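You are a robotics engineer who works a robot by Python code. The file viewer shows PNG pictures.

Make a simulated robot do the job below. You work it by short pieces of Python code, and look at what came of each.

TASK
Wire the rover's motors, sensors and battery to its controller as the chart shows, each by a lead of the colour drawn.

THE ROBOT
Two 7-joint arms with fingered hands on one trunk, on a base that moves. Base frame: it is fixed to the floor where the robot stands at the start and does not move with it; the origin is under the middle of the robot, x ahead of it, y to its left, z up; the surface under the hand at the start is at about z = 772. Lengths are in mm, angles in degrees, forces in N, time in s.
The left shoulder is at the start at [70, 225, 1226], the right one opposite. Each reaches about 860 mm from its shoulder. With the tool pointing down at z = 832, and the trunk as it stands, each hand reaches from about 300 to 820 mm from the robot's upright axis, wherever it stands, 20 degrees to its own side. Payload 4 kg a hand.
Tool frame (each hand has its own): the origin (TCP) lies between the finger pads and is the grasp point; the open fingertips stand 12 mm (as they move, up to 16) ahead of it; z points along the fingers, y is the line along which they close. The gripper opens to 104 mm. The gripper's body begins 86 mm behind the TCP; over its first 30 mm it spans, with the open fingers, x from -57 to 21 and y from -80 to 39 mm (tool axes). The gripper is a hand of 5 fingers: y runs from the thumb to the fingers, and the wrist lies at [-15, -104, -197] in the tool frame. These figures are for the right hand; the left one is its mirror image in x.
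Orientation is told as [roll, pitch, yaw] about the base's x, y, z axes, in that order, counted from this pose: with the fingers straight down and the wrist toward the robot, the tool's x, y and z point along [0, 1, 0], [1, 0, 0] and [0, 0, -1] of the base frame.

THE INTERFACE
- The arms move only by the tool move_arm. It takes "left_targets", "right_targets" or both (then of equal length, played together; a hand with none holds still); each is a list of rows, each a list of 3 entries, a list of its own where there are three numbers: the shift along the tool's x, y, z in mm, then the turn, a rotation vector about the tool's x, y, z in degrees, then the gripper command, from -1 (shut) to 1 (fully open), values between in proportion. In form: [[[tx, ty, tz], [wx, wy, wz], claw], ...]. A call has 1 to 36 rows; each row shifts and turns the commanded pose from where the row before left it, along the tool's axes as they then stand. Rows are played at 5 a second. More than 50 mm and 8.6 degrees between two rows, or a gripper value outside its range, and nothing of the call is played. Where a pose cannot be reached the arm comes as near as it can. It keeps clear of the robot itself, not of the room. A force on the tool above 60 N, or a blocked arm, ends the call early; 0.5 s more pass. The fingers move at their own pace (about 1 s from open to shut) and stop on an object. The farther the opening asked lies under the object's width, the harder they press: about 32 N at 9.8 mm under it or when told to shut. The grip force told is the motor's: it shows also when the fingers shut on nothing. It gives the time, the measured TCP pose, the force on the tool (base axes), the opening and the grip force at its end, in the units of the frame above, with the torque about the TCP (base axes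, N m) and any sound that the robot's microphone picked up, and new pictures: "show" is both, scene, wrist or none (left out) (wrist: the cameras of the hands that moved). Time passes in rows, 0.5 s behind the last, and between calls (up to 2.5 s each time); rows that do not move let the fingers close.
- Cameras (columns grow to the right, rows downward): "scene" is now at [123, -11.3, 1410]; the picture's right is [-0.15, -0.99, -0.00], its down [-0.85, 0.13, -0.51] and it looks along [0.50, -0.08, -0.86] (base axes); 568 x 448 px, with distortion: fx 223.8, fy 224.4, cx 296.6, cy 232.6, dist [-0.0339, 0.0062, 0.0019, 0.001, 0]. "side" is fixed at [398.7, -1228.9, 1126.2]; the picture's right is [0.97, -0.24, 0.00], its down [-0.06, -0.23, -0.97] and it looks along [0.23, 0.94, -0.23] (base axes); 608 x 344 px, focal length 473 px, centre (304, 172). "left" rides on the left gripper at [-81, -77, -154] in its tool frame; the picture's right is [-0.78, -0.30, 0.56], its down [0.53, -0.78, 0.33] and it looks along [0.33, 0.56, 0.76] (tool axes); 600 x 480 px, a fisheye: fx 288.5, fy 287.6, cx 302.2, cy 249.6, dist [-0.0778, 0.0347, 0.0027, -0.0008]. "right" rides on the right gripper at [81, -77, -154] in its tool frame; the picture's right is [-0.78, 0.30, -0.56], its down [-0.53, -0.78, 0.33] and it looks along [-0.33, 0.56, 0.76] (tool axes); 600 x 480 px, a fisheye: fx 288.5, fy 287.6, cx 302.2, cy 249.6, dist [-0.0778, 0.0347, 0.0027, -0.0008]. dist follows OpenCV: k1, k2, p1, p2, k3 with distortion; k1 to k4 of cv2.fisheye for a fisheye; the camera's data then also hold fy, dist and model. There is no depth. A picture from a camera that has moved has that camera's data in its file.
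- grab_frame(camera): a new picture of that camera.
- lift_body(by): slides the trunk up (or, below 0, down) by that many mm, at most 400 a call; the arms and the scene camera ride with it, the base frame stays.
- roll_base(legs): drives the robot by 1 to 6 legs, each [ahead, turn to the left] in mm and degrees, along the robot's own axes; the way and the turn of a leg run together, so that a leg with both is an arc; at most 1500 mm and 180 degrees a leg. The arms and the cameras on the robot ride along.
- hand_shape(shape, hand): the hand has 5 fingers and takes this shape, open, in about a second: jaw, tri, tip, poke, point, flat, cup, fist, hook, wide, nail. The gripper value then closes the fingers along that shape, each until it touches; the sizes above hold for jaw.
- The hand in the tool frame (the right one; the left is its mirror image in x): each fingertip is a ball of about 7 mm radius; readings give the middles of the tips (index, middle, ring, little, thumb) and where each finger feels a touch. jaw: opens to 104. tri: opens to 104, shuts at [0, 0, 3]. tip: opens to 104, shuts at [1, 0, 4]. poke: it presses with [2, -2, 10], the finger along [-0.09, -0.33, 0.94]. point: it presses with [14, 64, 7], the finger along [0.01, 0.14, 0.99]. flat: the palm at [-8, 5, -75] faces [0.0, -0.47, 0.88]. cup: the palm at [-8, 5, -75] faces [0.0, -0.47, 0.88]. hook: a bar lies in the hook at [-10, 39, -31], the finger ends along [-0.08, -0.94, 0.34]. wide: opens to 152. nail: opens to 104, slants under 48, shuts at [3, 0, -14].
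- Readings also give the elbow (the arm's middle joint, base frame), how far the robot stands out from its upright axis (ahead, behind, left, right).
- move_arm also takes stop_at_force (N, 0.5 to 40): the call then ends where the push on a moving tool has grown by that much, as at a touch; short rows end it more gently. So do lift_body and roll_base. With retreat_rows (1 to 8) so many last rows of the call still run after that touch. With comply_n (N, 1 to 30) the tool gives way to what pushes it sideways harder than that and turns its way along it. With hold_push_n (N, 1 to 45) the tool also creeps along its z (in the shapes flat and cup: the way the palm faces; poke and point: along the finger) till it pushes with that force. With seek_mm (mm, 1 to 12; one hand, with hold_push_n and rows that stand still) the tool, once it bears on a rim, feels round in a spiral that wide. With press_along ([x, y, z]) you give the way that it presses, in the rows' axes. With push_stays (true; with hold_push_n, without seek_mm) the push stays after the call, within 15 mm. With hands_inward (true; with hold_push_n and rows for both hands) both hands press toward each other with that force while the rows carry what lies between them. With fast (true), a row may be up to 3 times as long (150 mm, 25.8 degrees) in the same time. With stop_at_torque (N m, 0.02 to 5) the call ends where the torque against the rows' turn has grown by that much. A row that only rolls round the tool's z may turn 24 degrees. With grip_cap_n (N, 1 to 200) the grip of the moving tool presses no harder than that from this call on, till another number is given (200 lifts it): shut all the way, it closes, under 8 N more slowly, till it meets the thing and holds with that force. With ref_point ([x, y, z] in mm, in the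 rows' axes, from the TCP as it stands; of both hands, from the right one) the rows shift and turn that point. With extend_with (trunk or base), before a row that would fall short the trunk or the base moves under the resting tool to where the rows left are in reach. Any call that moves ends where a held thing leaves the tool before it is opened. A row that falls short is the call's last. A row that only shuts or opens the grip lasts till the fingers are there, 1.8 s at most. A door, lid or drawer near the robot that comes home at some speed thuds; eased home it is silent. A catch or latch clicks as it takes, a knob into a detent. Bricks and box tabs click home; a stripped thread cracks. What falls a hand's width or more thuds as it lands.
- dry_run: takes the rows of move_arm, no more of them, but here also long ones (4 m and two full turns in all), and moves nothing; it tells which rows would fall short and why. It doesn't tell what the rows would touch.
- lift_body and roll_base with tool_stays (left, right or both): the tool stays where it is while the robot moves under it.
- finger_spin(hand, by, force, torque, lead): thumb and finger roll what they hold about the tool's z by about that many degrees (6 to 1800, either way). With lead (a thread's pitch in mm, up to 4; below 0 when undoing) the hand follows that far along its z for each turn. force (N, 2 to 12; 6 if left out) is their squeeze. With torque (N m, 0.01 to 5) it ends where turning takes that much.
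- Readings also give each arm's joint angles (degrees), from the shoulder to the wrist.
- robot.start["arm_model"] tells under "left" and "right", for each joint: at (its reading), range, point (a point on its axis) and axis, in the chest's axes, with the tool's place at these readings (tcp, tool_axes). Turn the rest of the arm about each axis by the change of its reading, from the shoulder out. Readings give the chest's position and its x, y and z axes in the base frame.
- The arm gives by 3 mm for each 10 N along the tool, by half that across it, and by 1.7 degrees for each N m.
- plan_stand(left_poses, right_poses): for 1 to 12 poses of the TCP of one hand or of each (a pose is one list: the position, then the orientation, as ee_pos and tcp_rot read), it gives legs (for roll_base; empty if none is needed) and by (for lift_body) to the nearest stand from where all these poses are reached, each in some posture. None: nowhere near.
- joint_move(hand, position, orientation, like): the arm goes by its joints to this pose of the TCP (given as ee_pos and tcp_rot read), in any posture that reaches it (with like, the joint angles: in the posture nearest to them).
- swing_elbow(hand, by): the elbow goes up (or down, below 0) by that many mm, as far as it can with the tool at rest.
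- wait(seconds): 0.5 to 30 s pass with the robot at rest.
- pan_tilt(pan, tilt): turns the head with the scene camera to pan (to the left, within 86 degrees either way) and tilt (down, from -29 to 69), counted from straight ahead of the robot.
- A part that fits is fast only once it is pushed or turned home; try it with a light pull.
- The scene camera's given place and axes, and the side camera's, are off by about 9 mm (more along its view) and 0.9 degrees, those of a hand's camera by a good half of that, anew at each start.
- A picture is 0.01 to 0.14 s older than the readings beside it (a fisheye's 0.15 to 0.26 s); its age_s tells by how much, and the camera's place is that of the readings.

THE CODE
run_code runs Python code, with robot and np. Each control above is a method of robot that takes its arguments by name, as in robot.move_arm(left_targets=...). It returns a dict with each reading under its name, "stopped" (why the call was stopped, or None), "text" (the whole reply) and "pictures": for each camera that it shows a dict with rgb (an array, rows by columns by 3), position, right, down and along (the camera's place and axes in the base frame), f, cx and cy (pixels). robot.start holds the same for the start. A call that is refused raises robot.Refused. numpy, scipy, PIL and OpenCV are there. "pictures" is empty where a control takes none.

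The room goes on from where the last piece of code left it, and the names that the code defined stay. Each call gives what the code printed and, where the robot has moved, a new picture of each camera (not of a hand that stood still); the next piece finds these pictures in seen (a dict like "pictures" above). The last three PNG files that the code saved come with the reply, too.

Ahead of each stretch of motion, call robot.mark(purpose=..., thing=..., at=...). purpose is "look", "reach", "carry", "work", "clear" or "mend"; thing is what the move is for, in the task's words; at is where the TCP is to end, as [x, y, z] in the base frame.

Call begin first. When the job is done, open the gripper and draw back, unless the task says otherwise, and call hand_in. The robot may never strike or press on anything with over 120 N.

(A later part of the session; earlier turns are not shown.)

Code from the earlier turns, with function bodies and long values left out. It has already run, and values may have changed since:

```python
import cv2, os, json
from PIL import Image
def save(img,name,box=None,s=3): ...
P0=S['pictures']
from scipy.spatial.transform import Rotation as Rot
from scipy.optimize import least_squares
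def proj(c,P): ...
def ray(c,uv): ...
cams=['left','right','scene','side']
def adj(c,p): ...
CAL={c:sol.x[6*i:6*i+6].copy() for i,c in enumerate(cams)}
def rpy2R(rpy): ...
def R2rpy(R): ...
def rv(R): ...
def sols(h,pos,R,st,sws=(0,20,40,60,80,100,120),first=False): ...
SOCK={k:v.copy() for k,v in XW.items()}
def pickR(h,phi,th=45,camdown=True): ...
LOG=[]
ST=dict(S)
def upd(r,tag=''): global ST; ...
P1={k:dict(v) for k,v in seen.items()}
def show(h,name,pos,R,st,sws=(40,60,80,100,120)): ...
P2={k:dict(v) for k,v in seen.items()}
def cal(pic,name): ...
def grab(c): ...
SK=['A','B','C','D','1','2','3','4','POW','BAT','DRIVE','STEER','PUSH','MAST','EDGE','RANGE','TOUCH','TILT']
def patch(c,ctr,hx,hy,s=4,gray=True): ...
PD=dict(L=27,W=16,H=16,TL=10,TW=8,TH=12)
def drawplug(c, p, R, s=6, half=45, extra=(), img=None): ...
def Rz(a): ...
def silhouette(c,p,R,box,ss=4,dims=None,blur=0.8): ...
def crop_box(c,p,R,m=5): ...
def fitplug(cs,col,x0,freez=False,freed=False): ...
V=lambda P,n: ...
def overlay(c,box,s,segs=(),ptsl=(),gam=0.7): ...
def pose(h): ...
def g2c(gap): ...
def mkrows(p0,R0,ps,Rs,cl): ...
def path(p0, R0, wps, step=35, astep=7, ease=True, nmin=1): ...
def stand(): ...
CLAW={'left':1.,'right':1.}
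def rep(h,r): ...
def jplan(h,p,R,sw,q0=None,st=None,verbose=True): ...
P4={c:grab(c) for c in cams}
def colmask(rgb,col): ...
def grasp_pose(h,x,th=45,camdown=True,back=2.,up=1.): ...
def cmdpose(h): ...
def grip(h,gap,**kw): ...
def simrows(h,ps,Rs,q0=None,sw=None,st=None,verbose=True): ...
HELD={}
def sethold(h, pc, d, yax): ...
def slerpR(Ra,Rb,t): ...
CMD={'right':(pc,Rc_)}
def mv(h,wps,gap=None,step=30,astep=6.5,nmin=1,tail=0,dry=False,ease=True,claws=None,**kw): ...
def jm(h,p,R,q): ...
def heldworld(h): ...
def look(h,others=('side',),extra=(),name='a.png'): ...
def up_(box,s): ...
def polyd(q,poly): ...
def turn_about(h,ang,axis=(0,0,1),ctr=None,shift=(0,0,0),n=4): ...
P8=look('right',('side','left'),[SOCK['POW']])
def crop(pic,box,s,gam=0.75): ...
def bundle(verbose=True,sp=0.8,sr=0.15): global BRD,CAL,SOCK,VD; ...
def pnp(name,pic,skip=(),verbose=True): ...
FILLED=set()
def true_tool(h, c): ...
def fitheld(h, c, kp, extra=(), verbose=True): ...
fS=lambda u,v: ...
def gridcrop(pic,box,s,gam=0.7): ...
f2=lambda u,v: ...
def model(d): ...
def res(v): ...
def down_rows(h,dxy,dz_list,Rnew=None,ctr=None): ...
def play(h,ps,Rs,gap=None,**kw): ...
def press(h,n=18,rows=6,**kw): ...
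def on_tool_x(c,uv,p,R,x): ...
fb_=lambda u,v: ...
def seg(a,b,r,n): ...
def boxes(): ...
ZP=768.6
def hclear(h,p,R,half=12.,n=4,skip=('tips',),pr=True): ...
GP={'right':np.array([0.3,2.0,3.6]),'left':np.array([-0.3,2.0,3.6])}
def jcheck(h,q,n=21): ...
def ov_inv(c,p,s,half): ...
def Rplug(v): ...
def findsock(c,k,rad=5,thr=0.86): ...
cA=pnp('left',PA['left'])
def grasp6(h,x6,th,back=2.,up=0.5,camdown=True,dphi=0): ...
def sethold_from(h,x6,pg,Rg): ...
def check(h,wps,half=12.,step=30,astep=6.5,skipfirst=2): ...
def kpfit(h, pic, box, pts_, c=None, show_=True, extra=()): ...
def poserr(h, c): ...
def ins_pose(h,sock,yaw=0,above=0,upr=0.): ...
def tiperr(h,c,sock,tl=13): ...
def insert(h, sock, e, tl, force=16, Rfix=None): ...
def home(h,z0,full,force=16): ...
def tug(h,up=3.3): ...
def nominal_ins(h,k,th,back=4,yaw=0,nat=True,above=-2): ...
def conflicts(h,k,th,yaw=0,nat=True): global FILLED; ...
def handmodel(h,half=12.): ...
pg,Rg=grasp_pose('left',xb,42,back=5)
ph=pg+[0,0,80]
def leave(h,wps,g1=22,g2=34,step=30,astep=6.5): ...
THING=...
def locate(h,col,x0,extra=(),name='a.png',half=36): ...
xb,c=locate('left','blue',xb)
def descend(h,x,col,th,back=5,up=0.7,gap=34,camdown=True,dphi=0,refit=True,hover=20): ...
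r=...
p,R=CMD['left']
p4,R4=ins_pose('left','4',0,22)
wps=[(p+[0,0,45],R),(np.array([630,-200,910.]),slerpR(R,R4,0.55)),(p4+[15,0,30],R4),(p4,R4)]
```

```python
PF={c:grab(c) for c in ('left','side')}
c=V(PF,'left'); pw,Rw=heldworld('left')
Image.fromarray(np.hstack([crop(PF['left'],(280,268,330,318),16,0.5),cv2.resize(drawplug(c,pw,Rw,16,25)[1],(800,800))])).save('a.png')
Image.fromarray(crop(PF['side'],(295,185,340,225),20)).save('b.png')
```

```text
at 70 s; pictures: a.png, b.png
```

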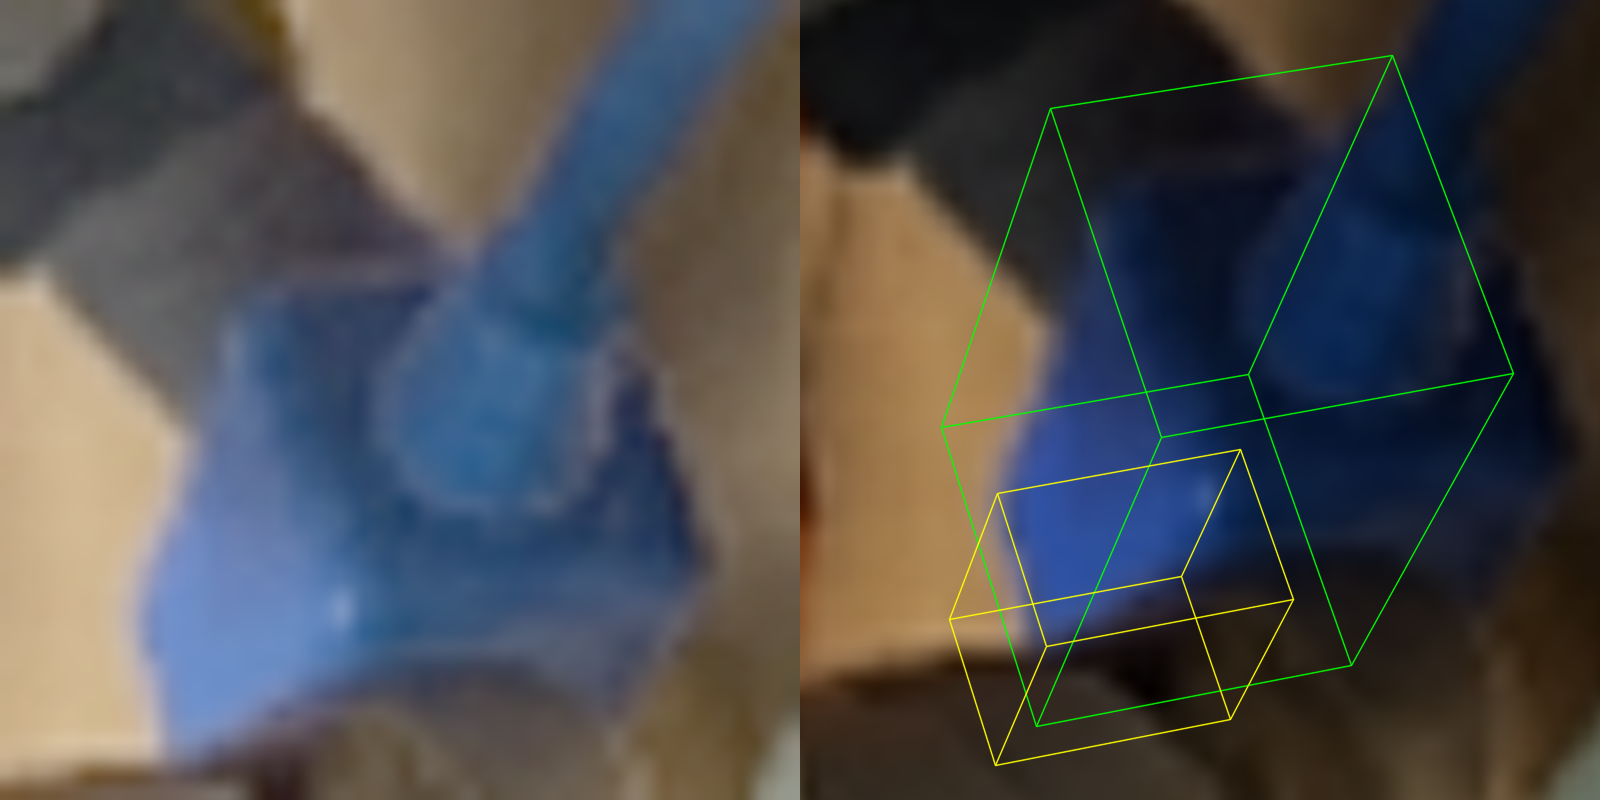

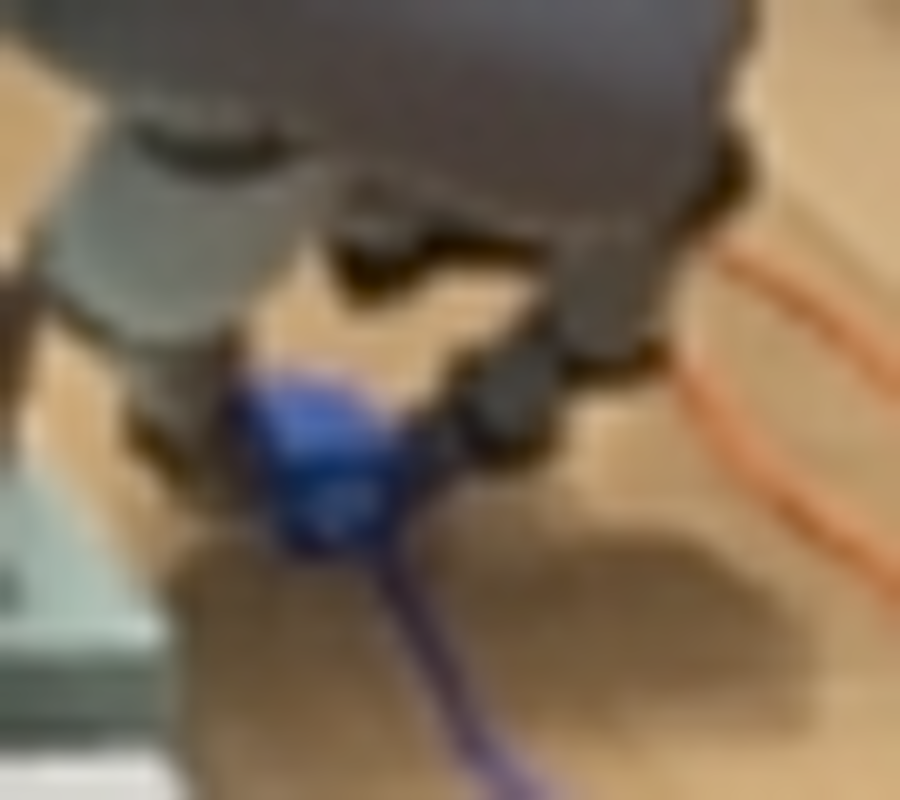

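```python
def recenter(h):
    t=np.array(ST[h+'_fingertips']); pc,Rp=HELD[h]; pc=pc.copy(); pc[1]=(t[0,1]+t[4,1])/2; HELD[h]=(pc,Rp)
recenter('left')
c=kpfit('left',PF['left'],(280,268),[(235,295),None,(715,565),(345,640),(488,420),(555,285),(130,610)],c=V(PF,'left'),show_=False)
p4,R4=ins_pose('left','4',0,22); print(R2rpy(R4)); hclear('left',*ins_pose('left','4',0,-2))
wps=[(p+[0,0,45],R),(np.array([630,-200,910.]),slerpR(R,R4,0.55)),(p4+[18,3,28],R4),(p4,R4)]
o=check('left',wps)
robot.mark(purpose='carry',thing=THING,at=p4.tolist())
r=mv('left',wps)
def closeup(h,sock,others=('side',)):
    P=look(h,others,[SOCK[sock]]); box=(280,268) if h=='left' else (275,268)
    Image.fromarray(crop(P[h],box+(box[0]+50,box[1]+50),16,0.6)).save('c.png'); return P
PG=closeup('left','4')
```

```text
held change [-0.59  0.2   1.06  0.53  0.53 -0.4 ] res [ 1.4 -0.2 -0.1 -0.2  1.6 -1.4 -0.8  0.9 -1.   0.6 -0.3  0.1]
held [ 1.8  -2.15  7.86] [ 0.75 -0.01  0.66] [-0.    1.    0.01]
[-48.54  -0.4    0.54]
little/ctrl 8, ring/ctrl 12, thumb/ctrl 13, index/ctrl 17
n 18 ok True end [  4.  47. -64. 116. -23. -25. 117.] sw 71 clear min [24. 83.] end [24. 93.] maxstep 9.0 min|j6| 25.0
every row is in reach
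hand min (('little', 'ctrl'), np.float64(31.908725038975035)) row 17 of 18
other arm 131
t 74.2 stop: None | pos [ 539.6 -248.5  855.1] rpy [-48.2  -0.2   0.4] F [-0.6, -0.3, 0.9] gap 8.8 31.9
   q [4.6, 46.7, -64.4, 116.1, -21.4, -25.9, 115.2] sw 71 clear 23/95 chest z 1310.3
    left_touch : [[-1.7, 7.4, 4.2], None, None, None, [-0.5, -8.3, 1.6]]
    left joints allow a turn about the tool's z of : [300.0, -140.0]
at 74 s; pictures: scene, left, side, a.png, c.png
```

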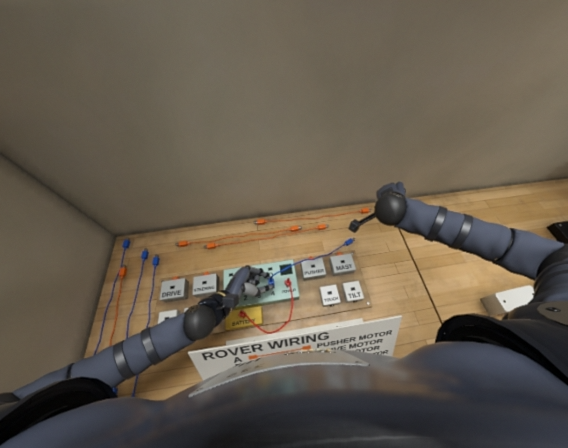

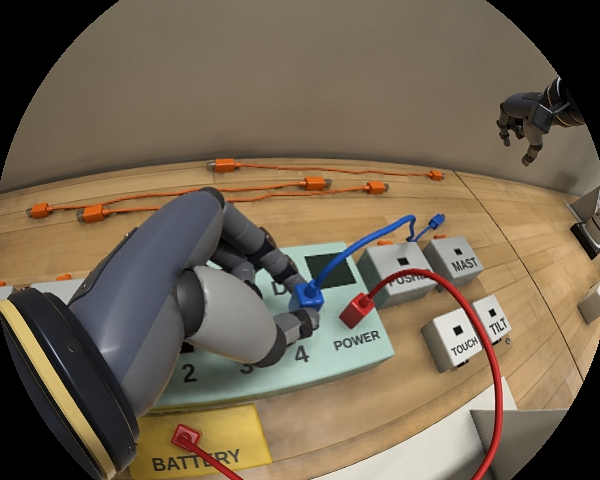

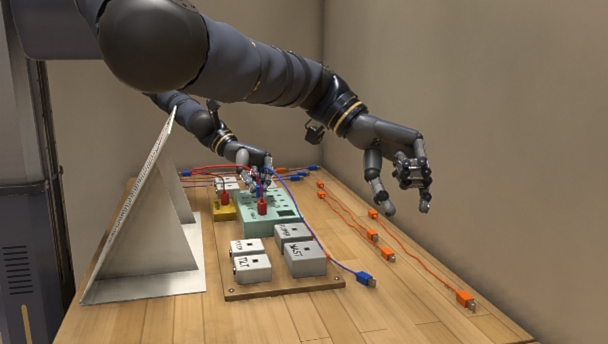

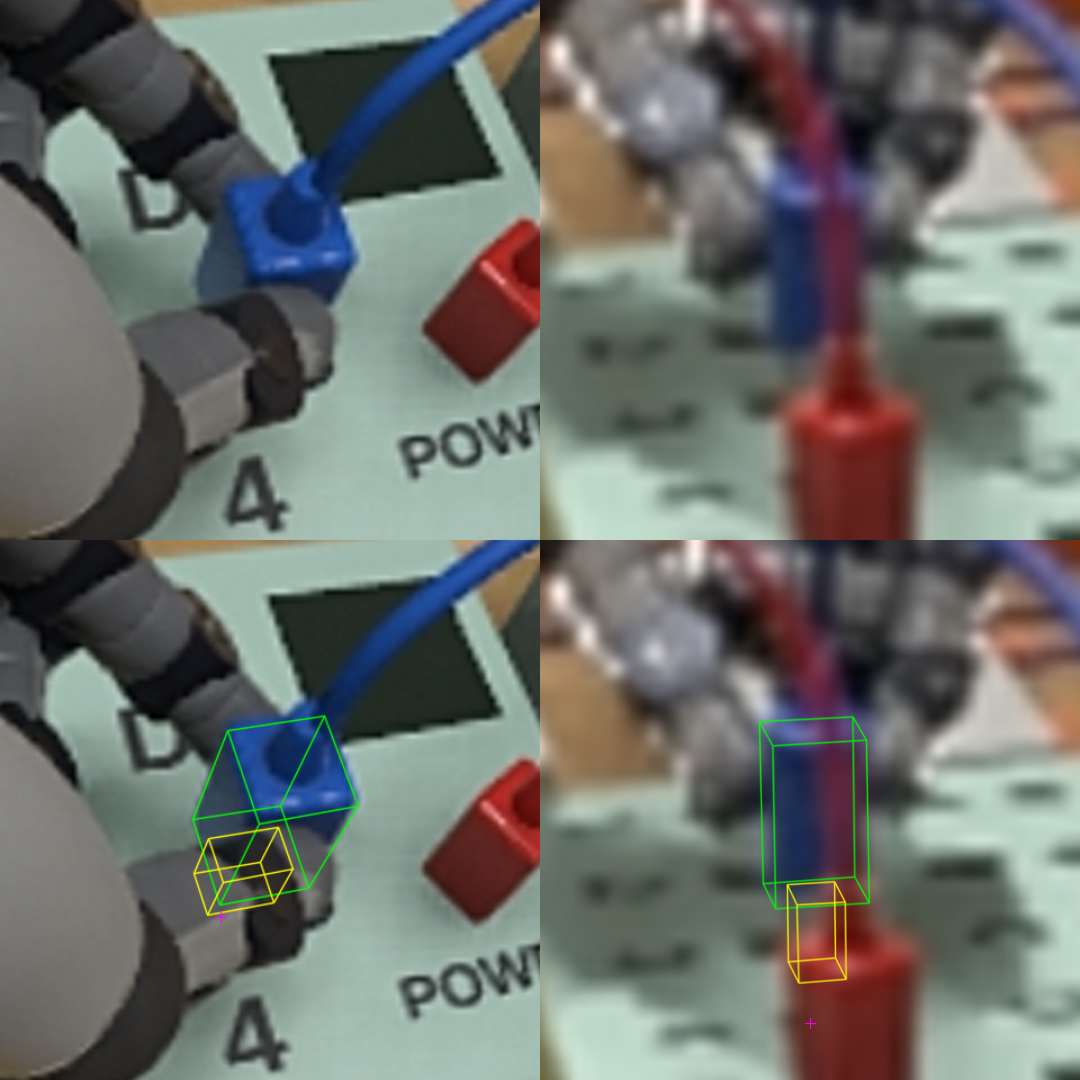

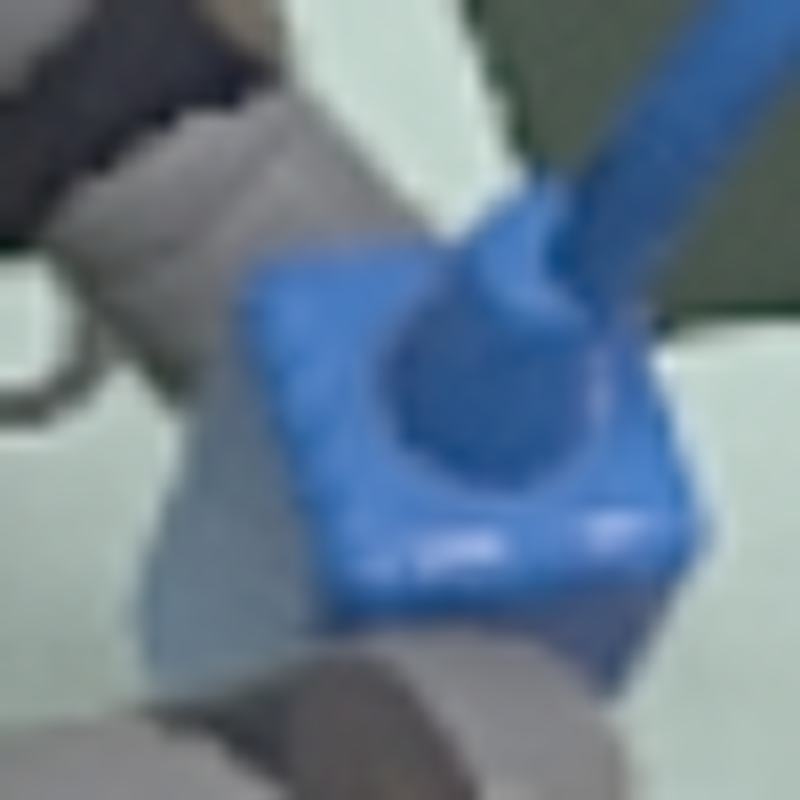

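```python
FEAT={}
def addfeat(name,ctr,hx,hy,c):
    ctr=np.array(ctr,float); im,uv=patch(c,ctr,hx+4,hy+4,4); FEAT[name]=(ctr,hx,hy,im)
F1=set(FILLED); FILLED=set()
ref=pnp('right',P0['right']); refL=pnp('left',P0['left']); refR=pnp('right',P2['right']); FILLED=F1
for k in 'ABCD1234': addfeat('l'+k,SOCK[k]+[-19.5,0,0],10,8,ref)
for i,dy in enumerate((11,-11)): addfeat('lPOW%d'%i,SOCK['POW']+[-20,dy,0],7,11,ref)
for i,dy in enumerate((18,-18)): addfeat('lBAT%d'%i,SOCK['BAT']+[-19,dy,0],7,14,ref)
for i,(dx,dy) in enumerate([(6,-156),(6,-195),(-28,-156),(-28,-195)]): addfeat('disp%d'%i,SOCK['A']+[dx,dy,0],6,6,ref)
for k in ('DRIVE','STEER','EDGE','RANGE','PUSH','MAST','TOUCH','TILT'):
    big=k in('DRIVE','STEER','PUSH','MAST')
    for i,dy in enumerate((16,-16) if big else (11,-11)): addfeat('l%s%d'%(k,i),SOCK[k]+[-20.5,dy,0],8,14 if big else 11,refL if SOCK[k][1]>-100 else refR)
def findfeat(c,name,rad=4,thr=0.82):
    ctr,hx,hy,T=FEAT[name]; s=4
    if ((ctr-c['position'])@c['along'])<20: return None
    im,uv=patch(c,ctr,hx+rad,hy+rad,s); H,W=c['rgb'].shape[:2]; ui=uv[(rad-1)*s:-(rad-1)*s,(rad-1)*s:-(rad-1)*s]
    if ui[...,0].min()<1 or ui[...,1].min()<1 or ui[...,0].max()>W-2 or ui[...,1].max()>H-2 or np.hypot(ui[...,0]-c['cx'],ui[...,1]-c['cy']).max()>303: return None
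    mm=max(2*(hx+rad)/np.linalg.norm(uv[0,uv.shape[1]//2]-uv[-1,uv.shape[1]//2]),2*(hy+rad)/np.linalg.norm(uv[uv.shape[0]//2,0]-uv[uv.shape[0]//2,-1]))
    if mm>2.6: return None
    a=np.sqrt(max(0.1,1.3**2-(0.8*mm)**2))*s; b=np.sqrt(max(0.1,(0.8*mm)**2-1.3**2))*s
    hp=lambda x,g:(lambda y:y-cv2.GaussianBlur(y,(0,0),3*s))(cv2.GaussianBlur(np.sqrt(np.maximum(x,0)+20),(0,0),g))
    m=cv2.matchTemplate(hp(im,a),np.ascontiguousarray(hp(T,b)[16:-16,16:-16]),cv2.TM_CCOEFF_NORMED); i,j=np.unravel_index(m.argmax(),m.shape)
    if m[i,j]<thr or i in(0,m.shape[0]-1) or j in(0,m.shape[1]-1): return None
    di=0.5*(m[i-1,j]-m[i+1,j])/(m[i-1,j]-2*m[i,j]+m[i+1,j]); dj=0.5*(m[i,j-1]-m[i,j+1])/(m[i,j-1]-2*m[i,j]+m[i,j+1])
    p=ctr+[rad-(i+di)/s,rad-(j+dj)/s,0]; return proj(c,p)[0],p-ctr,m[i,j]
def pnp(name,pic,skip=(),verbose=True,d0=None):
    d=np.zeros(6) if d0 is None else np.array(d0,float); o={}
    for it in range(3):
        cc=adj(pic,CAL[name]+d); o={}
        for k in SK:
            if k in skip or k in FILLED: continue
            f=findsock(cc,k,7 if it==0 else 3)
            if f is not None: o[k]=(SOCK[k],f[0],0.15)
        for k in FEAT:
            f=findfeat(cc,k,7 if it==0 else 3)
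            if f is not None: o[k]=(FEAT[k][0],f[0],0.3)
        if not o: break
        X=np.array([v[0] for v in o.values()]); U=np.array([v[1] for v in o.values()]); sg=np.array([v[2] for v in o.values()])[:,None]
        def res(d): return np.r_[((proj(adj(pic,CAL[name]+d),X)-U)/sg).ravel(),d[:3]/1.5,d[3:]/0.4]
        so=least_squares(res,d,loss='soft_l1'); d=so.x
    global LASTD; LASTD=d
    if verbose: print('pnp',name,len(o),[k for k in o if k in SK],d,'res med %.2f max %.2f'%(np.median(np.abs(so.fun[:-6].reshape(-1,2)*sg)),np.abs(so.fun[:-6].reshape(-1,2)*sg).max()) if o else '')
    return adj(pic,CAL[name]+d)
c=kpfit('left',PG['left'],(280,268),[(235,265),None,(712,540),(335,620),(490,390),(550,255),(130,600)])
e,Rw=tiperr('left',c,'4',13)
```

```text
pnp right ['A', 'B', 'C', 'D', '1', '2', '3', '4', 'POW', 'BAT', 'DRIVE', 'STEER', 'PUSH', 'EDGE', 'RANGE', 'TOUCH', 'TILT'] [-0.32  0.04  0.25  0.07  0.01  0.08] res 0.09
pnp left ['A', 'B', 'C', 'D', '1', '2', '3', 'BAT', 'DRIVE', 'STEER', 'EDGE', 'RANGE'] [-0.43  0.33  0.23  0.03 -0.05 -0.02] res 0.18
pnp right ['B', 'C', 'D', '3', '4', 'POW', 'TOUCH', 'TILT'] [ 0.1  -0.21 -0.14  0.05 -0.04  0.07] res 0.08
pnp left 15 ['PUSH', 'MAST', 'TOUCH', 'TILT'] [-0.27 -2.95 -0.83 -0.06  0.2   0.04] res med 0.07 max 0.86
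held change [-0.59  0.55  0.01  0.94  0.11 -1.18] res [ 1.3  0.1 -0.1 -0.1  2.1 -2.5 -1.2  1.3 -0.8  0.4 -0.2 -0.1]
held [ 1.36 -1.59  7.48] [ 0.75 -0.03  0.66] [0.   1.   0.04]
tip-socket [ 2.75 -1.14 12.23] axis [-0.03  0.01 -1.  ] yaw -1.2
at 74 s; pictures: k.png
```

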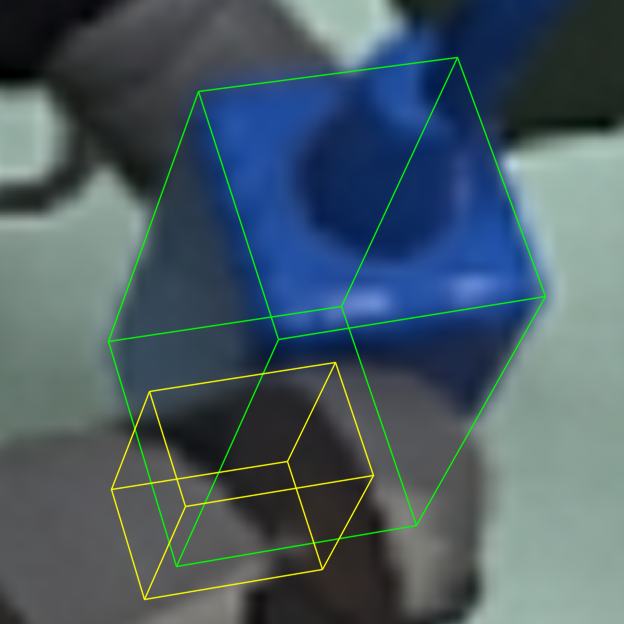

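```python
def plug_in(h,sock,e,Rw,tl=13,yaw=0,force=16,fixrot=True):
    p,R=CMD[h]; robot.mark(purpose='work',thing=THING,at=(p-[0,0,e[2]+tl]).tolist())
    Q=np.eye(3)
    if fixrot:
        y=Rz(yaw)[:,0]; d=np.array([0,0,-1.]); Q=Rot.from_rotvec(0.7*rv(np.array([d,y,np.cross(d,y)]).T@Rw.T)).as_matrix()
    tip=p+R@(HELD[h][0]+HELD[h][1][:,0]*(13.5+tl)); pn=tip+Q@(p-tip)-[e[0],e[1],max(0,e[2]-4)]
    r=mv(h,[(pn,Q@R)],step=4,nmin=2)
    c=pnp(h,grab(h),d0=LASTD); e,Rw=tiperr(h,c,sock,tl)
    if np.hypot(*e[:2])>3: return None
    z0,full,dep,r=insert(h,sock,e,tl)
    if dep<3: return z0,full
    r=home(h,z0,full,force)
    if 'heard' in r or any('heard' in x[1] for x in LOG[-2:]): r=tug(h); FILLED.add(sock)
    return z0,full
zz=plug_in('left','4',e,Rw)
PG=look('left',('side',),[SOCK['4']])
```

```text
t 75.3 stop: None | pos [ 536.4 -247.   846.4] rpy [-48.9  -1.1   1.4] F [0.5, -0.5, 0.0] gap 8.8 31.7
   q [0.4, 45.4, -61.2, 114.6, -26.1, -23.9, 116.9] sw 68 clear 21/100 chest z 1310.3
    left_touch : [[-1.2, 6.7, 3.6], None, None, None, [-1.3, -9.3, 2.1]]
    left joints allow a turn about the tool's z of : [300.0, -140.0]
pnp left 13 ['MAST', 'TOUCH', 'TILT'] [ 1.01 -1.66 -0.35 -0.07  0.1   0.04] res med 0.07 max 0.83
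tip-socket [-0.9  -0.89  2.54] axis [-0.01 -0.   -1.  ] yaw -0.2
t 77.5 stop: stopped in row 9 (left hand): the force on the tool changed by as much as was asked; the commanded pose now lies on the row's line, as far along as the tool got | pos [ 538.2 -245.8  834. ] rpy [-49.   -1.6   1.5] F [2.1, 0.0, 2.2] gap 8.8 32.2
   q [-0.5, 44.2, -60.4, 111.8, -29.4, -21.9, 118.9] sw 67 clear 27/105 chest z 1309.7
    left_touch : [[-0.7, 8.7, 4.0], None, None, None, [-1.2, -8.1, 2.0]]
    left joints allow a turn about the tool's z of : [290.0, -150.0]
    stopped in row 9 (left hand) : the force on the tool changed by as much as was asked; the commanded pose now lies on the row's line, as far along as the tool got
   went 12.4, tip in 9.8 of 13.0
t 78.9 stop: None | pos [ 537.4 -245.7  828.1] rpy [-49.3  -2.1   1.5] F [2.8, -0.3, 14.6] gap 9.0 32.1
   q [-1.9, 43.2, -58.9, 110.1, -31.0, -19.8, 119.4] sw 66 clear 29/109 chest z 1310.9
    left_mean force : [2.79, 0.35, 9.1]
    left_touch : [[-0.9, 7.8, 4.5], None, None, None, [-1.6, -7.6, 1.4]]
    right_mean force : [0.13, 0.02, 0.07]
    left joints allow a turn about the tool's z of : [290.0, -150.0]
    heard : snap
   sank 5.9 cmd [ 534.83 -245.51  822.05]
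   total 18.2 of 15.5
t 79.8 stop: None | pos [ 537.9 -246.6  830.1] rpy [-48.7  -1.7   1.6] F [2.3, -0.6, -2.7] gap 8.6 31.6
   q [-1.1, 43.7, -59.9, 111.1, -29.5, -21.4, 118.4] sw 67 clear 28/107 chest z 1308.5
    left_touch : [[-1.9, 8.2, 4.0], None, None, None, [-0.4, -7.4, 1.3]]
    left joints allow a turn about the tool's z of : [290.0, -150.0]
at 80 s; pictures: scene, left, side, a.png
```

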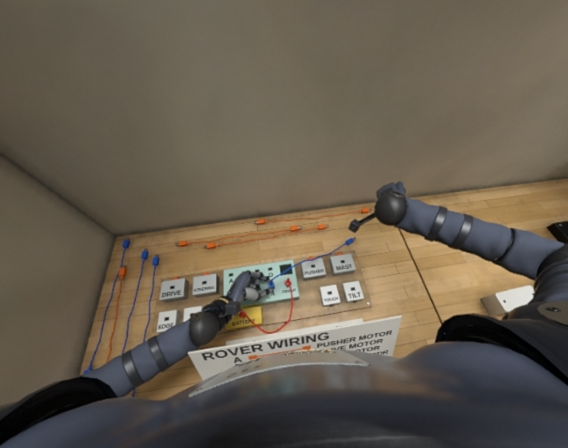

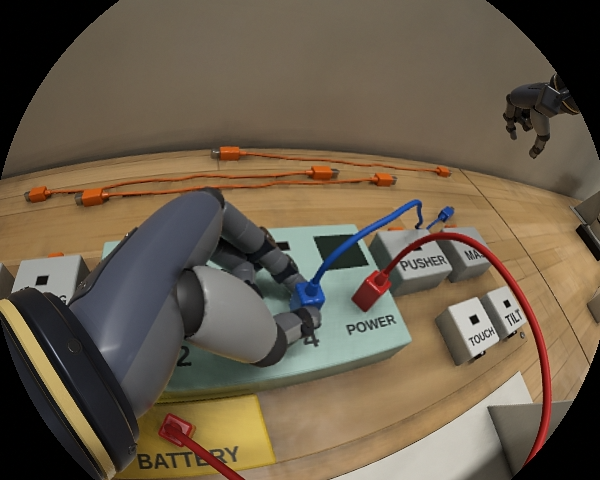

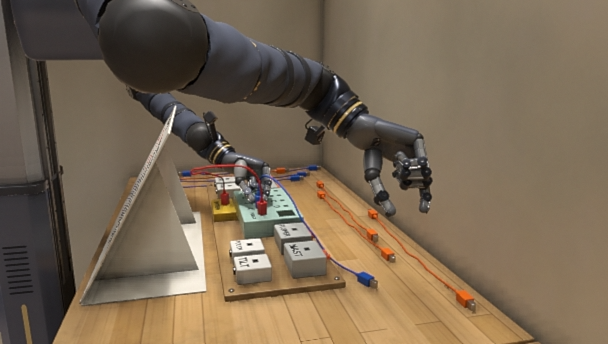

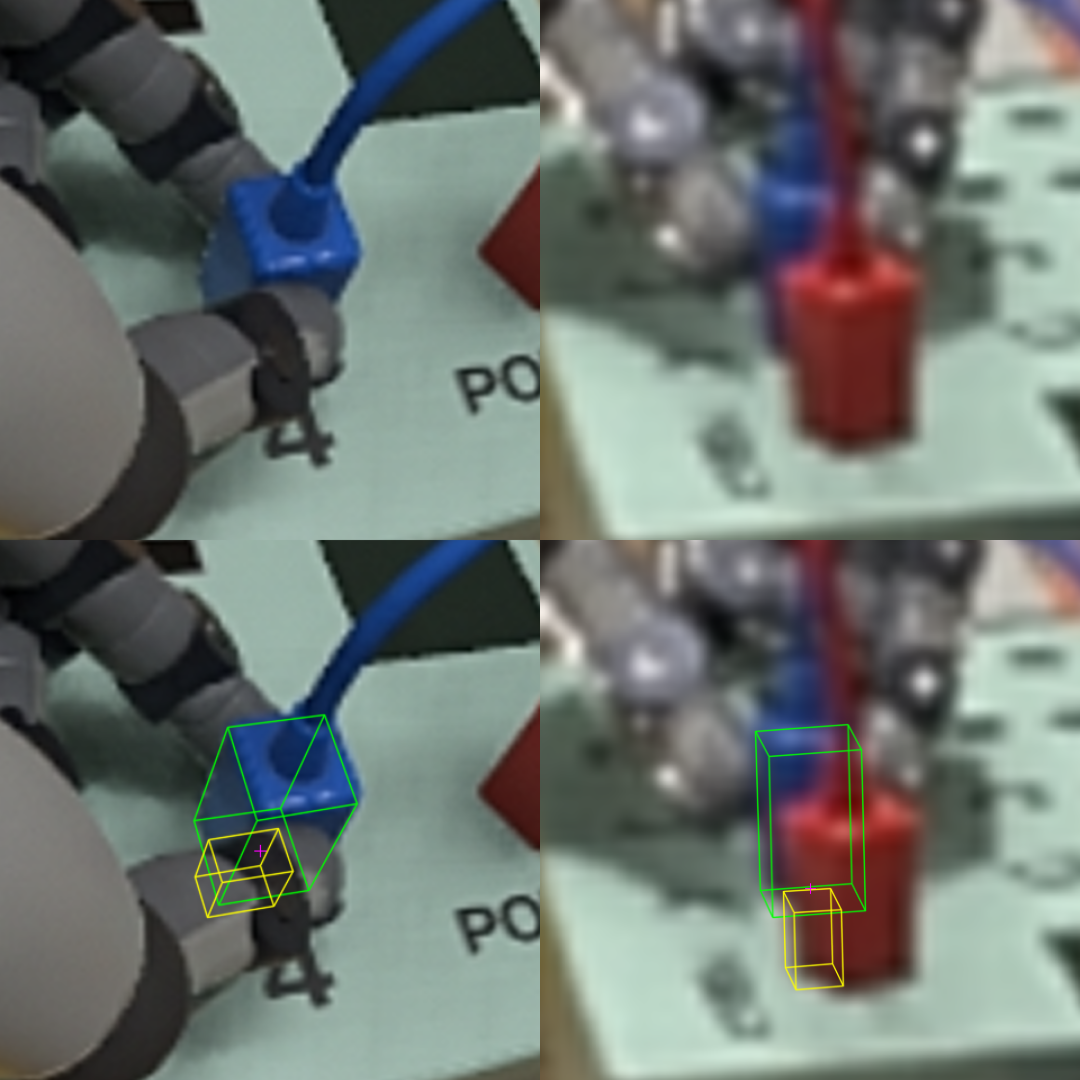

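```python
PL={}
cS0=V(P0,'scene'); cS1=V(P1,'scene'); cl0=pnp('left',P0['left'],verbose=False); cl1=pnp('left',P1['left'],verbose=False); cr1=pnp('right',P1['right'],verbose=False); cr8=pnp('right',P8['right'],verbose=False)
for k,col,x0,cs in [('L1n','blue',[292,158,ZP,180],[cl1,cS0,cr8]),('L2n','blue',[326,210,ZP,180],[cl1,cS0,cr8]),('L4n','blue',[384,294,ZP,180],[cl0,cl1]),('L3n','orange',[268,252,ZP,180],[cS1,cr8]),
   ('L1f','blue',[708,147,ZP,0],[cl0,cl1]),('L2f','blue',[742,192,ZP,0],[cl0,cl1]),('L3f','orange',[688,258,ZP,0],[cl0,cl1]),('L4f','blue',[797,274,ZP,0],[cl1,cr1]),
   ('O1l','orange',[762,57,ZP,90],[cl0,cl1]),('O2l','orange',[737,-47,ZP,90],[cl0,cl1]),('O3l','orange',[808,-233,ZP,90],[cl0,cr8,cA]),('O1r','orange',[760,-357,ZP,-90],[cr8,cA]),('O2r','orange',[750,-460,ZP,-90],[cr8,cA]),('O3r','orange',[797,-650,ZP,-90],[V(P4,'right')])]:
    x,d,e=fitplug(cs,col,x0); PL[k]=x; print(k,x,round(float(e),2))
for z in (1310,1380):
  for th in (42,46):
    for up in (0,70):
        pg,Rg=grasp_pose('left',PL['L1n'],th,back=5); print(z,th,up,[(sw,q.round().astype(int).tolist(),round(a),round(b)) for sw,q,a,b in sols('left',pg+[0,0,up],Rg,(200.5,-279.3,-0.7,z),(20,45,70))])
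```

```text
L1n [290.32 155.17 768.6  177.76] 0.1
L2n [322.12 211.55 768.6  176.34] 0.09
L4n [380.49 292.65 768.6  176.18] 0.1
L3n [268.13 249.21 768.6  190.05] 0.13
L1f [707.66 148.87 768.6    1.15] 0.1
L2f [739.52 192.91 768.6   -0.66] 0.09
L3f [683.22 258.27 768.6    1.98] 0.09
L4f [797.29 271.33 768.6    0.66] 0.07
O1l [762.63  57.75 768.6   88.77] 0.13
O2l [736.91 -45.59 768.6   89.55] 0.17
O3l [ 811.79 -233.97  768.6    85.56] 0.13
O1r [ 759.46 -358.77  768.6   -90.37] 0.18
O2r [ 750.63 -461.8   768.6   -84.71] 0.17
O3r [ 795.76 -649.11  768.6   -87.87] 0.17
1310 42 0 [(20, [-33, 19, 3, 106, -21, -111, 75], 96, 127), (45, [-30, 38, -15, 106, 2, -114, 97], 114, 120), (70, [-17, 56, -40, 106, 25, -109, 119], 119, 56)]
1310 42 70 []
1310 46 0 [(20, [-30, 19, 1, 103, -21, -113, 73], 96, 127), (70, [-14, 55, -43, 103, 27, -111, 116], 126, 60)]
1310 46 70 []
1380 42 0 [(20, [-27, 18, -2, 90, -20, -101, 82], 93, 127), (45, [-23, 35, -22, 90, 1, -104, 100], 112, 127), (70, [-10, 49, -49, 90, 22, -101, 118], 119, 84)]
1380 42 70 [(20, [-33, 19, 3, 106, -21, -111, 75], 96, 127), (45, [-30, 38, -15, 106, 2, -114, 97], 104, 120), (70, [-17, 56, -40, 106, 25, -109, 119], 104, 56)]
1380 46 0 [(20, [-24, 18, -3, 86, -21, -104, 79], 93, 127), (45, [-20, 34, -23, 86, 2, -107, 97], 114, 127), (70, [-7, 47, -51, 86, 24, -103, 115], 124, 89)]
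1380 46 70 [(20, [-30, 19, 1, 103, -21, -113, 73], 95, 127), (70, [-14, 55, -43, 103, 27, -111, 116], 109, 60)]
at 80 s; pictures: none, as the robot has not moved
```

```python
p,R=CMD['left']; Rn=rpy2R([-25,0,-5])
wps=[(p-R[:,2]*30+[3,0,8],R),(p-R[:,2]*75+[22,0,22],slerpR(R,Rn,0.3)),(np.array([610,-150,975.]),Rn)]
o=check('left',wps,20)
robot.mark(purpose='clear',thing=THING,at=wps[-1][0].tolist())
r=leave('left',wps,26,34)
PH={c:grab(c) for c in cams}; cL=pnp('left',PH['left']); cR=V(PH,'right')
x,d,e=fitplug([cL,cR,V(PH,'side')],'blue',[668,-548,ZP,-72],True); print(x,e)
Image.fromarray(np.hstack([cv2.resize(drawplug(c,x[:3],Rz(x[3]),10,hf)[1],(500,500)) for c,hf in((cL,20),(cR,40),(V(PH,'side'),25))])).save('a.png')
save(PH['side']['rgb'],'b.png',(190,140,410,310),6)
```

```text
n 8 ok True end [ 43.  65. -75. 133.  26. -49.  86.] sw 83 clear min [29. 31.] end [148.  32.] maxstep 10.0 min|j6| 22.0
every row is in reach
hand min (('wrist', 'chart'), np.float64(37.06926276081356)) row 2 of 8
other arm 292
t 82.9 stop: None | pos [ 610.1 -151.6  974.7] rpy [-25.    0.3  -4.6] F [-0.8, -0.7, 0.0] gap 32.7 0.0
   q [41.1, 64.6, -73.1, 133.6, 26.0, -50.0, 84.9] sw 82 clear 149/34 chest z 1310.9
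    left joints allow a turn about the tool's z of : [30.0, -100.0]
pnp left 32 ['A', 'B', 'C', 'D', 'DRIVE', 'STEER', 'MAST', 'TOUCH', 'TILT'] [-0.02  0.63 -0.06  0.03  0.03  0.05] res med 0.05 max 0.64
[ 672.34 -547.83  768.92  -67.66] 0.13246046
at 83 s; pictures: scene, left, side, a.png, b.png
```

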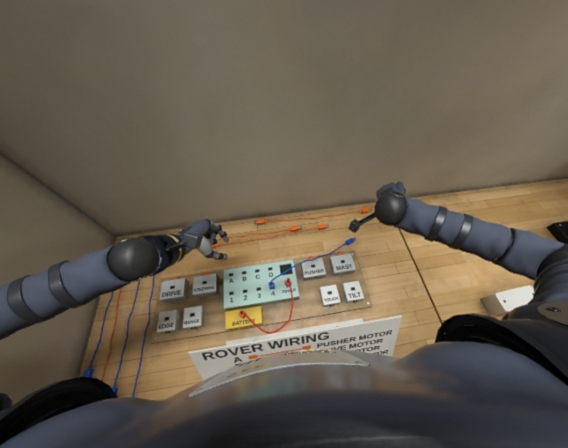

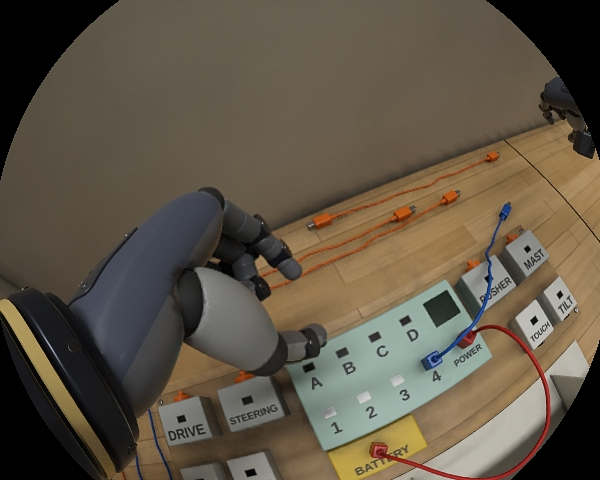

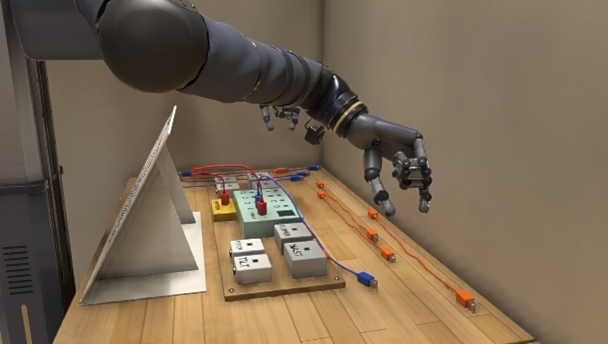

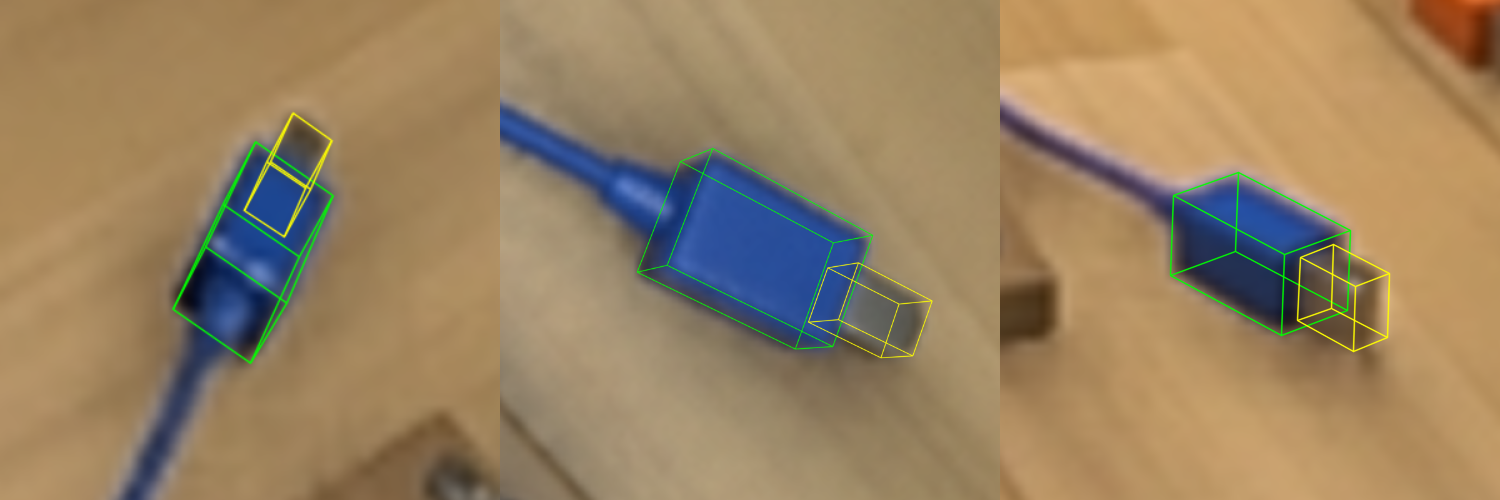

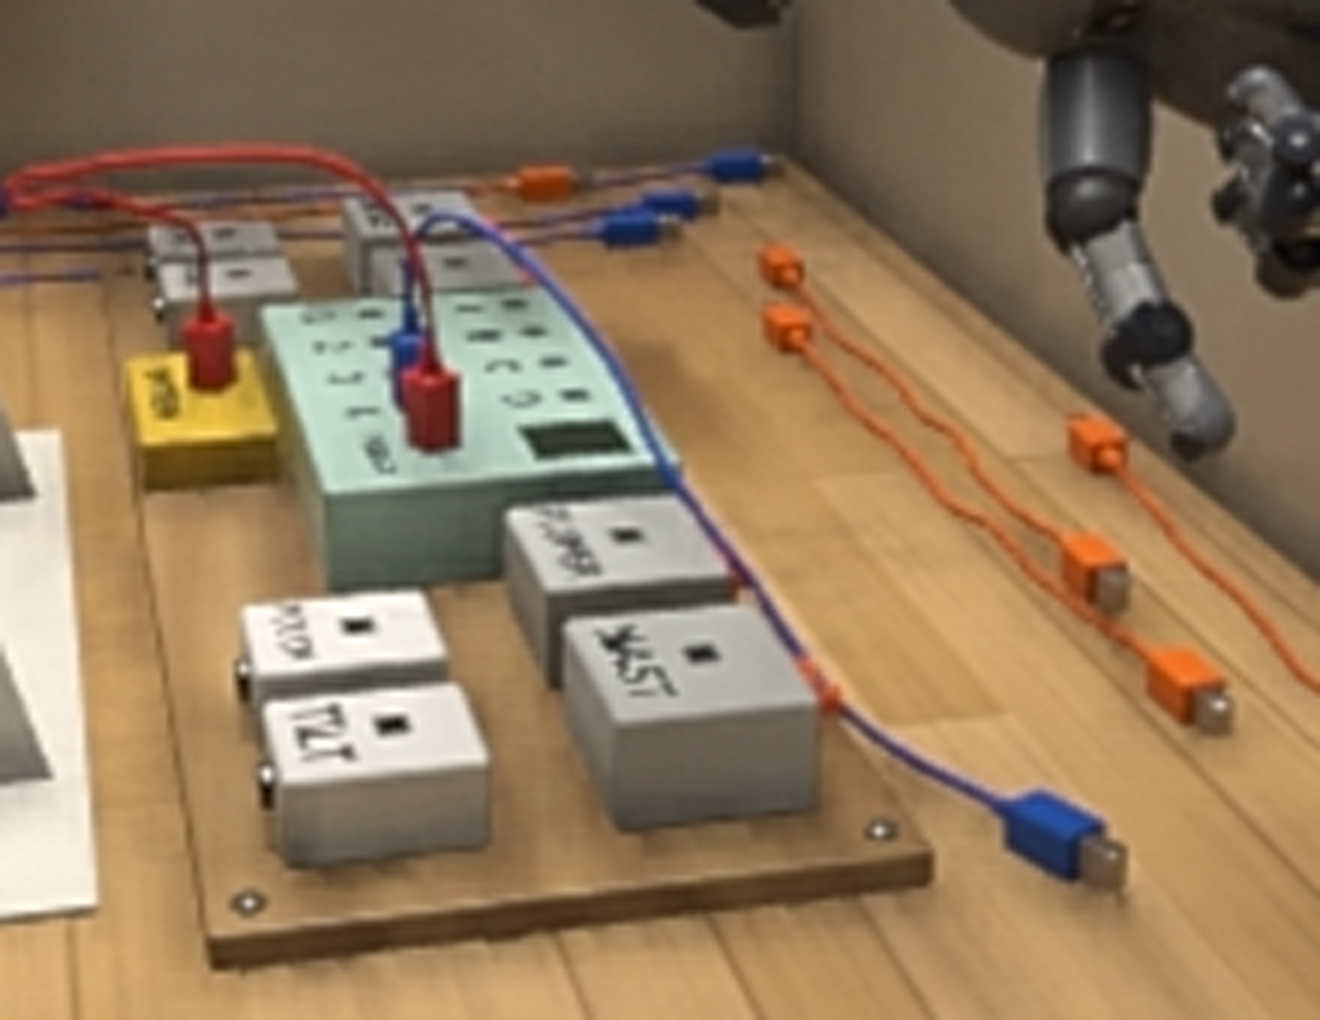

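```python
def grasp6(h,x6,th,back=2.,up=0.5,camdown=True,dphi=0,lean=0):
    R=pickR(h,x6[5]+dphi,th,camdown); d=Rplug(x6[3:])[:,0]
    if lean:  # lean>0 tips the hand toward the thumb side (away from what lies beyond the fingers)
        ax=np.cross(R[:,1],[0,0,1.]); ax/=np.linalg.norm(ax); R=Rot.from_rotvec(np.radians(lean)*ax).as_matrix()@R
    return np.array(x6[:3])-back*d+[0,0,up]-R@GP[h],R
GP={'right':np.array([0.3,0.5,3.4]),'left':np.array([-0.3,0.,3.4])}
x6=np.r_[672.3,-547.8,ZP,0,0,-67.7]
for th in (40,43):
  for dp,ln in ((0,0),(-5,0),(0,-5),(-4,-4),(0,-8)):
    print(th,dp,ln,end=' '); hclear('right',*grasp6('right',x6,th,4,1,dphi=dp,lean=ln),22,n=3)
show('right','B0r',*grasp6('right',x6,42,4,1),stand())
```

```text
40 0 0 thumb/MASTbox 3, thumb/table 7, thumb/board 7
40 -5 0 thumb/MASTbox 5, thumb/table 7, thumb/board 7
40 0 -5 index/table 7, thumb/MASTbox 8, thumb/table 9
40 -4 -4 index/table 7, thumb/MASTbox 8, thumb/table 8
40 0 -8 index/table 5, thumb/table 10, thumb/board 10
43 0 0 thumb/MASTbox 2, thumb/board 6, thumb/table 6
43 -5 0 thumb/MASTbox 4, thumb/MASTknob 6, thumb/board 6
43 0 -5 thumb/MASTbox 6, index/table 6, thumb/table 8
43 -4 -4 index/table 7, thumb/MASTbox 7, thumb/MASTknob 7
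43 0 -8 index/table 5, thumb/MASTbox 9, thumb/table 10
r B0r 40:6/143 60:39/143 80:63/143 100:84/143 120:102/143 [ 26.  40. -78.  95. -22. -68.  49.]
at 83 s; pictures: none, as the robot has not moved
```

```python
def fitshift(c,col,x6):
    # shift of the plug as seen by camera c (mm), with a weak prior
    R=Rplug(x6[3:]); v=np.zeros(3)
    for bl in (2.0,0.7):
        b=crop_box(c,x6[:3]+v,R,7); m=colmask(c['rgb'][b[1]:b[3],b[0]:b[2]],col); m=np.clip(m/max(0.5,np.percentile(m[m>0.3],60) if (m>0.3).any() else 1),0,1)
        if bl>1: m=cv2.GaussianBlur(m,(0,0),1.8)
        d=dict(PD,W=14.4,H=14.0,L=26.5); ax=ray(c,proj(c,x6[:3])[0])
        so=least_squares(lambda w:np.r_[(silhouette(c,x6[:3]+w-10,R,b,dims=d,blur=bl)-m).ravel(),1.5*((w-10)@ax)],v+10,diff_step=0.04,max_nfev=20); v=so.x-10
    return v,np.sqrt(np.mean(so.fun**2))
def descend(h,x,col,th,back=5,up=0.7,gap=32,camdown=True,dphi=0,lean=0,hover=22,via=(),use=True):
    x6=np.r_[x[:3],0,0,x[3]] if len(x)==4 else np.array(x)
    pg,Rg=grasp6(h,x6,th,back,up,camdown,dphi,lean); robot.mark(purpose='reach',thing=THING,at=pg.tolist())
    r=mv(h,list(via)+[(pg+[0,0,hover],Rg)],gap=gap,step=25)
    if r['stopped']: return None
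    pic=grab(h); c=cal(pic,h); v,ft=fitshift(c,col,x6); e=pose(h)[0]-CMD[h][0]; print('seen shift',v,'fit %.2f'%ft,'servo err',e)
    Image.fromarray(np.hstack(drawplug(c,x6[:3]+v,Rplug(x6[3:]),5,50))).save('a.png')
    if np.linalg.norm(v)>6 or ft>0.3: print('check the picture'); return None
    if not use: v=v*0
    r=mv(h,[(pg+v-e*0.7,Rg)],step=5,stop_at_force=4)
    sethold_from(h,x6,pg,Rg); return r
def sethold_from(h,x6,pg,Rg):
    Rw=Rplug(x6[3:]); d=Rg.T@Rw[:,0]; d[1]*=0.5; pc=Rg.T@(x6[:3]-pg); y=Rg.T@Rw[:,1]; y=y*np.sign(y[1]); sethold(h,pc,d,(y+[0,1,0])/2)
pg,Rg=grasp6('right',x6,42,4,1,dphi=-2,lean=-3)
o=check('right',[(pg+[5,-15,75],Rg),(pg+[0,0,22],Rg)],22,step=25)
r=descend('right',x6,'blue',42,4,1,30,dphi=-2,lean=-3,via=[(pg+[5,-15,75],Rg)])
if r and not r['stopped']: r=grip('right',0); recenter('right'); PG=closeup('right','TOUCH',())
```

```text
n 9 ok True end [ 25.  40. -74.  99. -17. -73.  43.] sw 77 clear min [ 63. 117.] end [ 63. 138.] maxstep 4.0 min|j6| 73.0
every row is in reach
hand min (('thumb', 'MASTbox'), np.float64(18.17132178212473)) row 8 of 9
other arm 276
t 85.3 stop: None | pos [ 668.4 -540.   795.7] rpy [-42.    2.7  20.2] F [-0.1, 0.4, 1.0] gap 31.5 0.1
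   q [24.8, 40.3, -73.2, 99.3, -17.2, -72.8, 42.2] sw 76 clear 61/140 chest z 1309.3
    right joints allow a turn about the tool's z of : [160.0, -230.0]
seen shift [ 0.08 -1.57  1.16] fit 0.27 servo err [-1.35  2.33  1.32]
t 86.8 stop: None | pos [ 670.1 -545.5  776.4] rpy [-41.9   2.8  20.3] F [-0.2, -0.7, -0.2] gap 31.5 0.0
   q [23.9, 39.3, -73.3, 95.2, -18.8, -69.8, 44.0] sw 76 clear 63/139 chest z 1309.3
    right joints allow a turn about the tool's z of : [150.0, -220.0]
t 88.1 stop: None | pos [ 670.1 -545.8  776.4] rpy [-41.9   2.7  20.3] F [-0.7, -0.9, 0.4] gap 13.0 31.8
   q [23.9, 39.3, -73.3, 95.2, -18.8, -69.8, 44.0] sw 76 clear 63/139 chest z 1309.3
    left_mean force : [-0.08, 0.0, 0.06]
    right_mean force : [0.0, 0.16, -0.05]
    right_touch : [[0.7, 8.8, 4.3], None, None, None, [0.2, -6.4, 1.7]]
    right joints allow a turn about the tool's z of : [150.0, -220.0]
   tips [0.9, 12.8, 4.2] [-0.1, -12.0, 1.7]
at 88 s; pictures: scene, right, side, a.png, c.png
```

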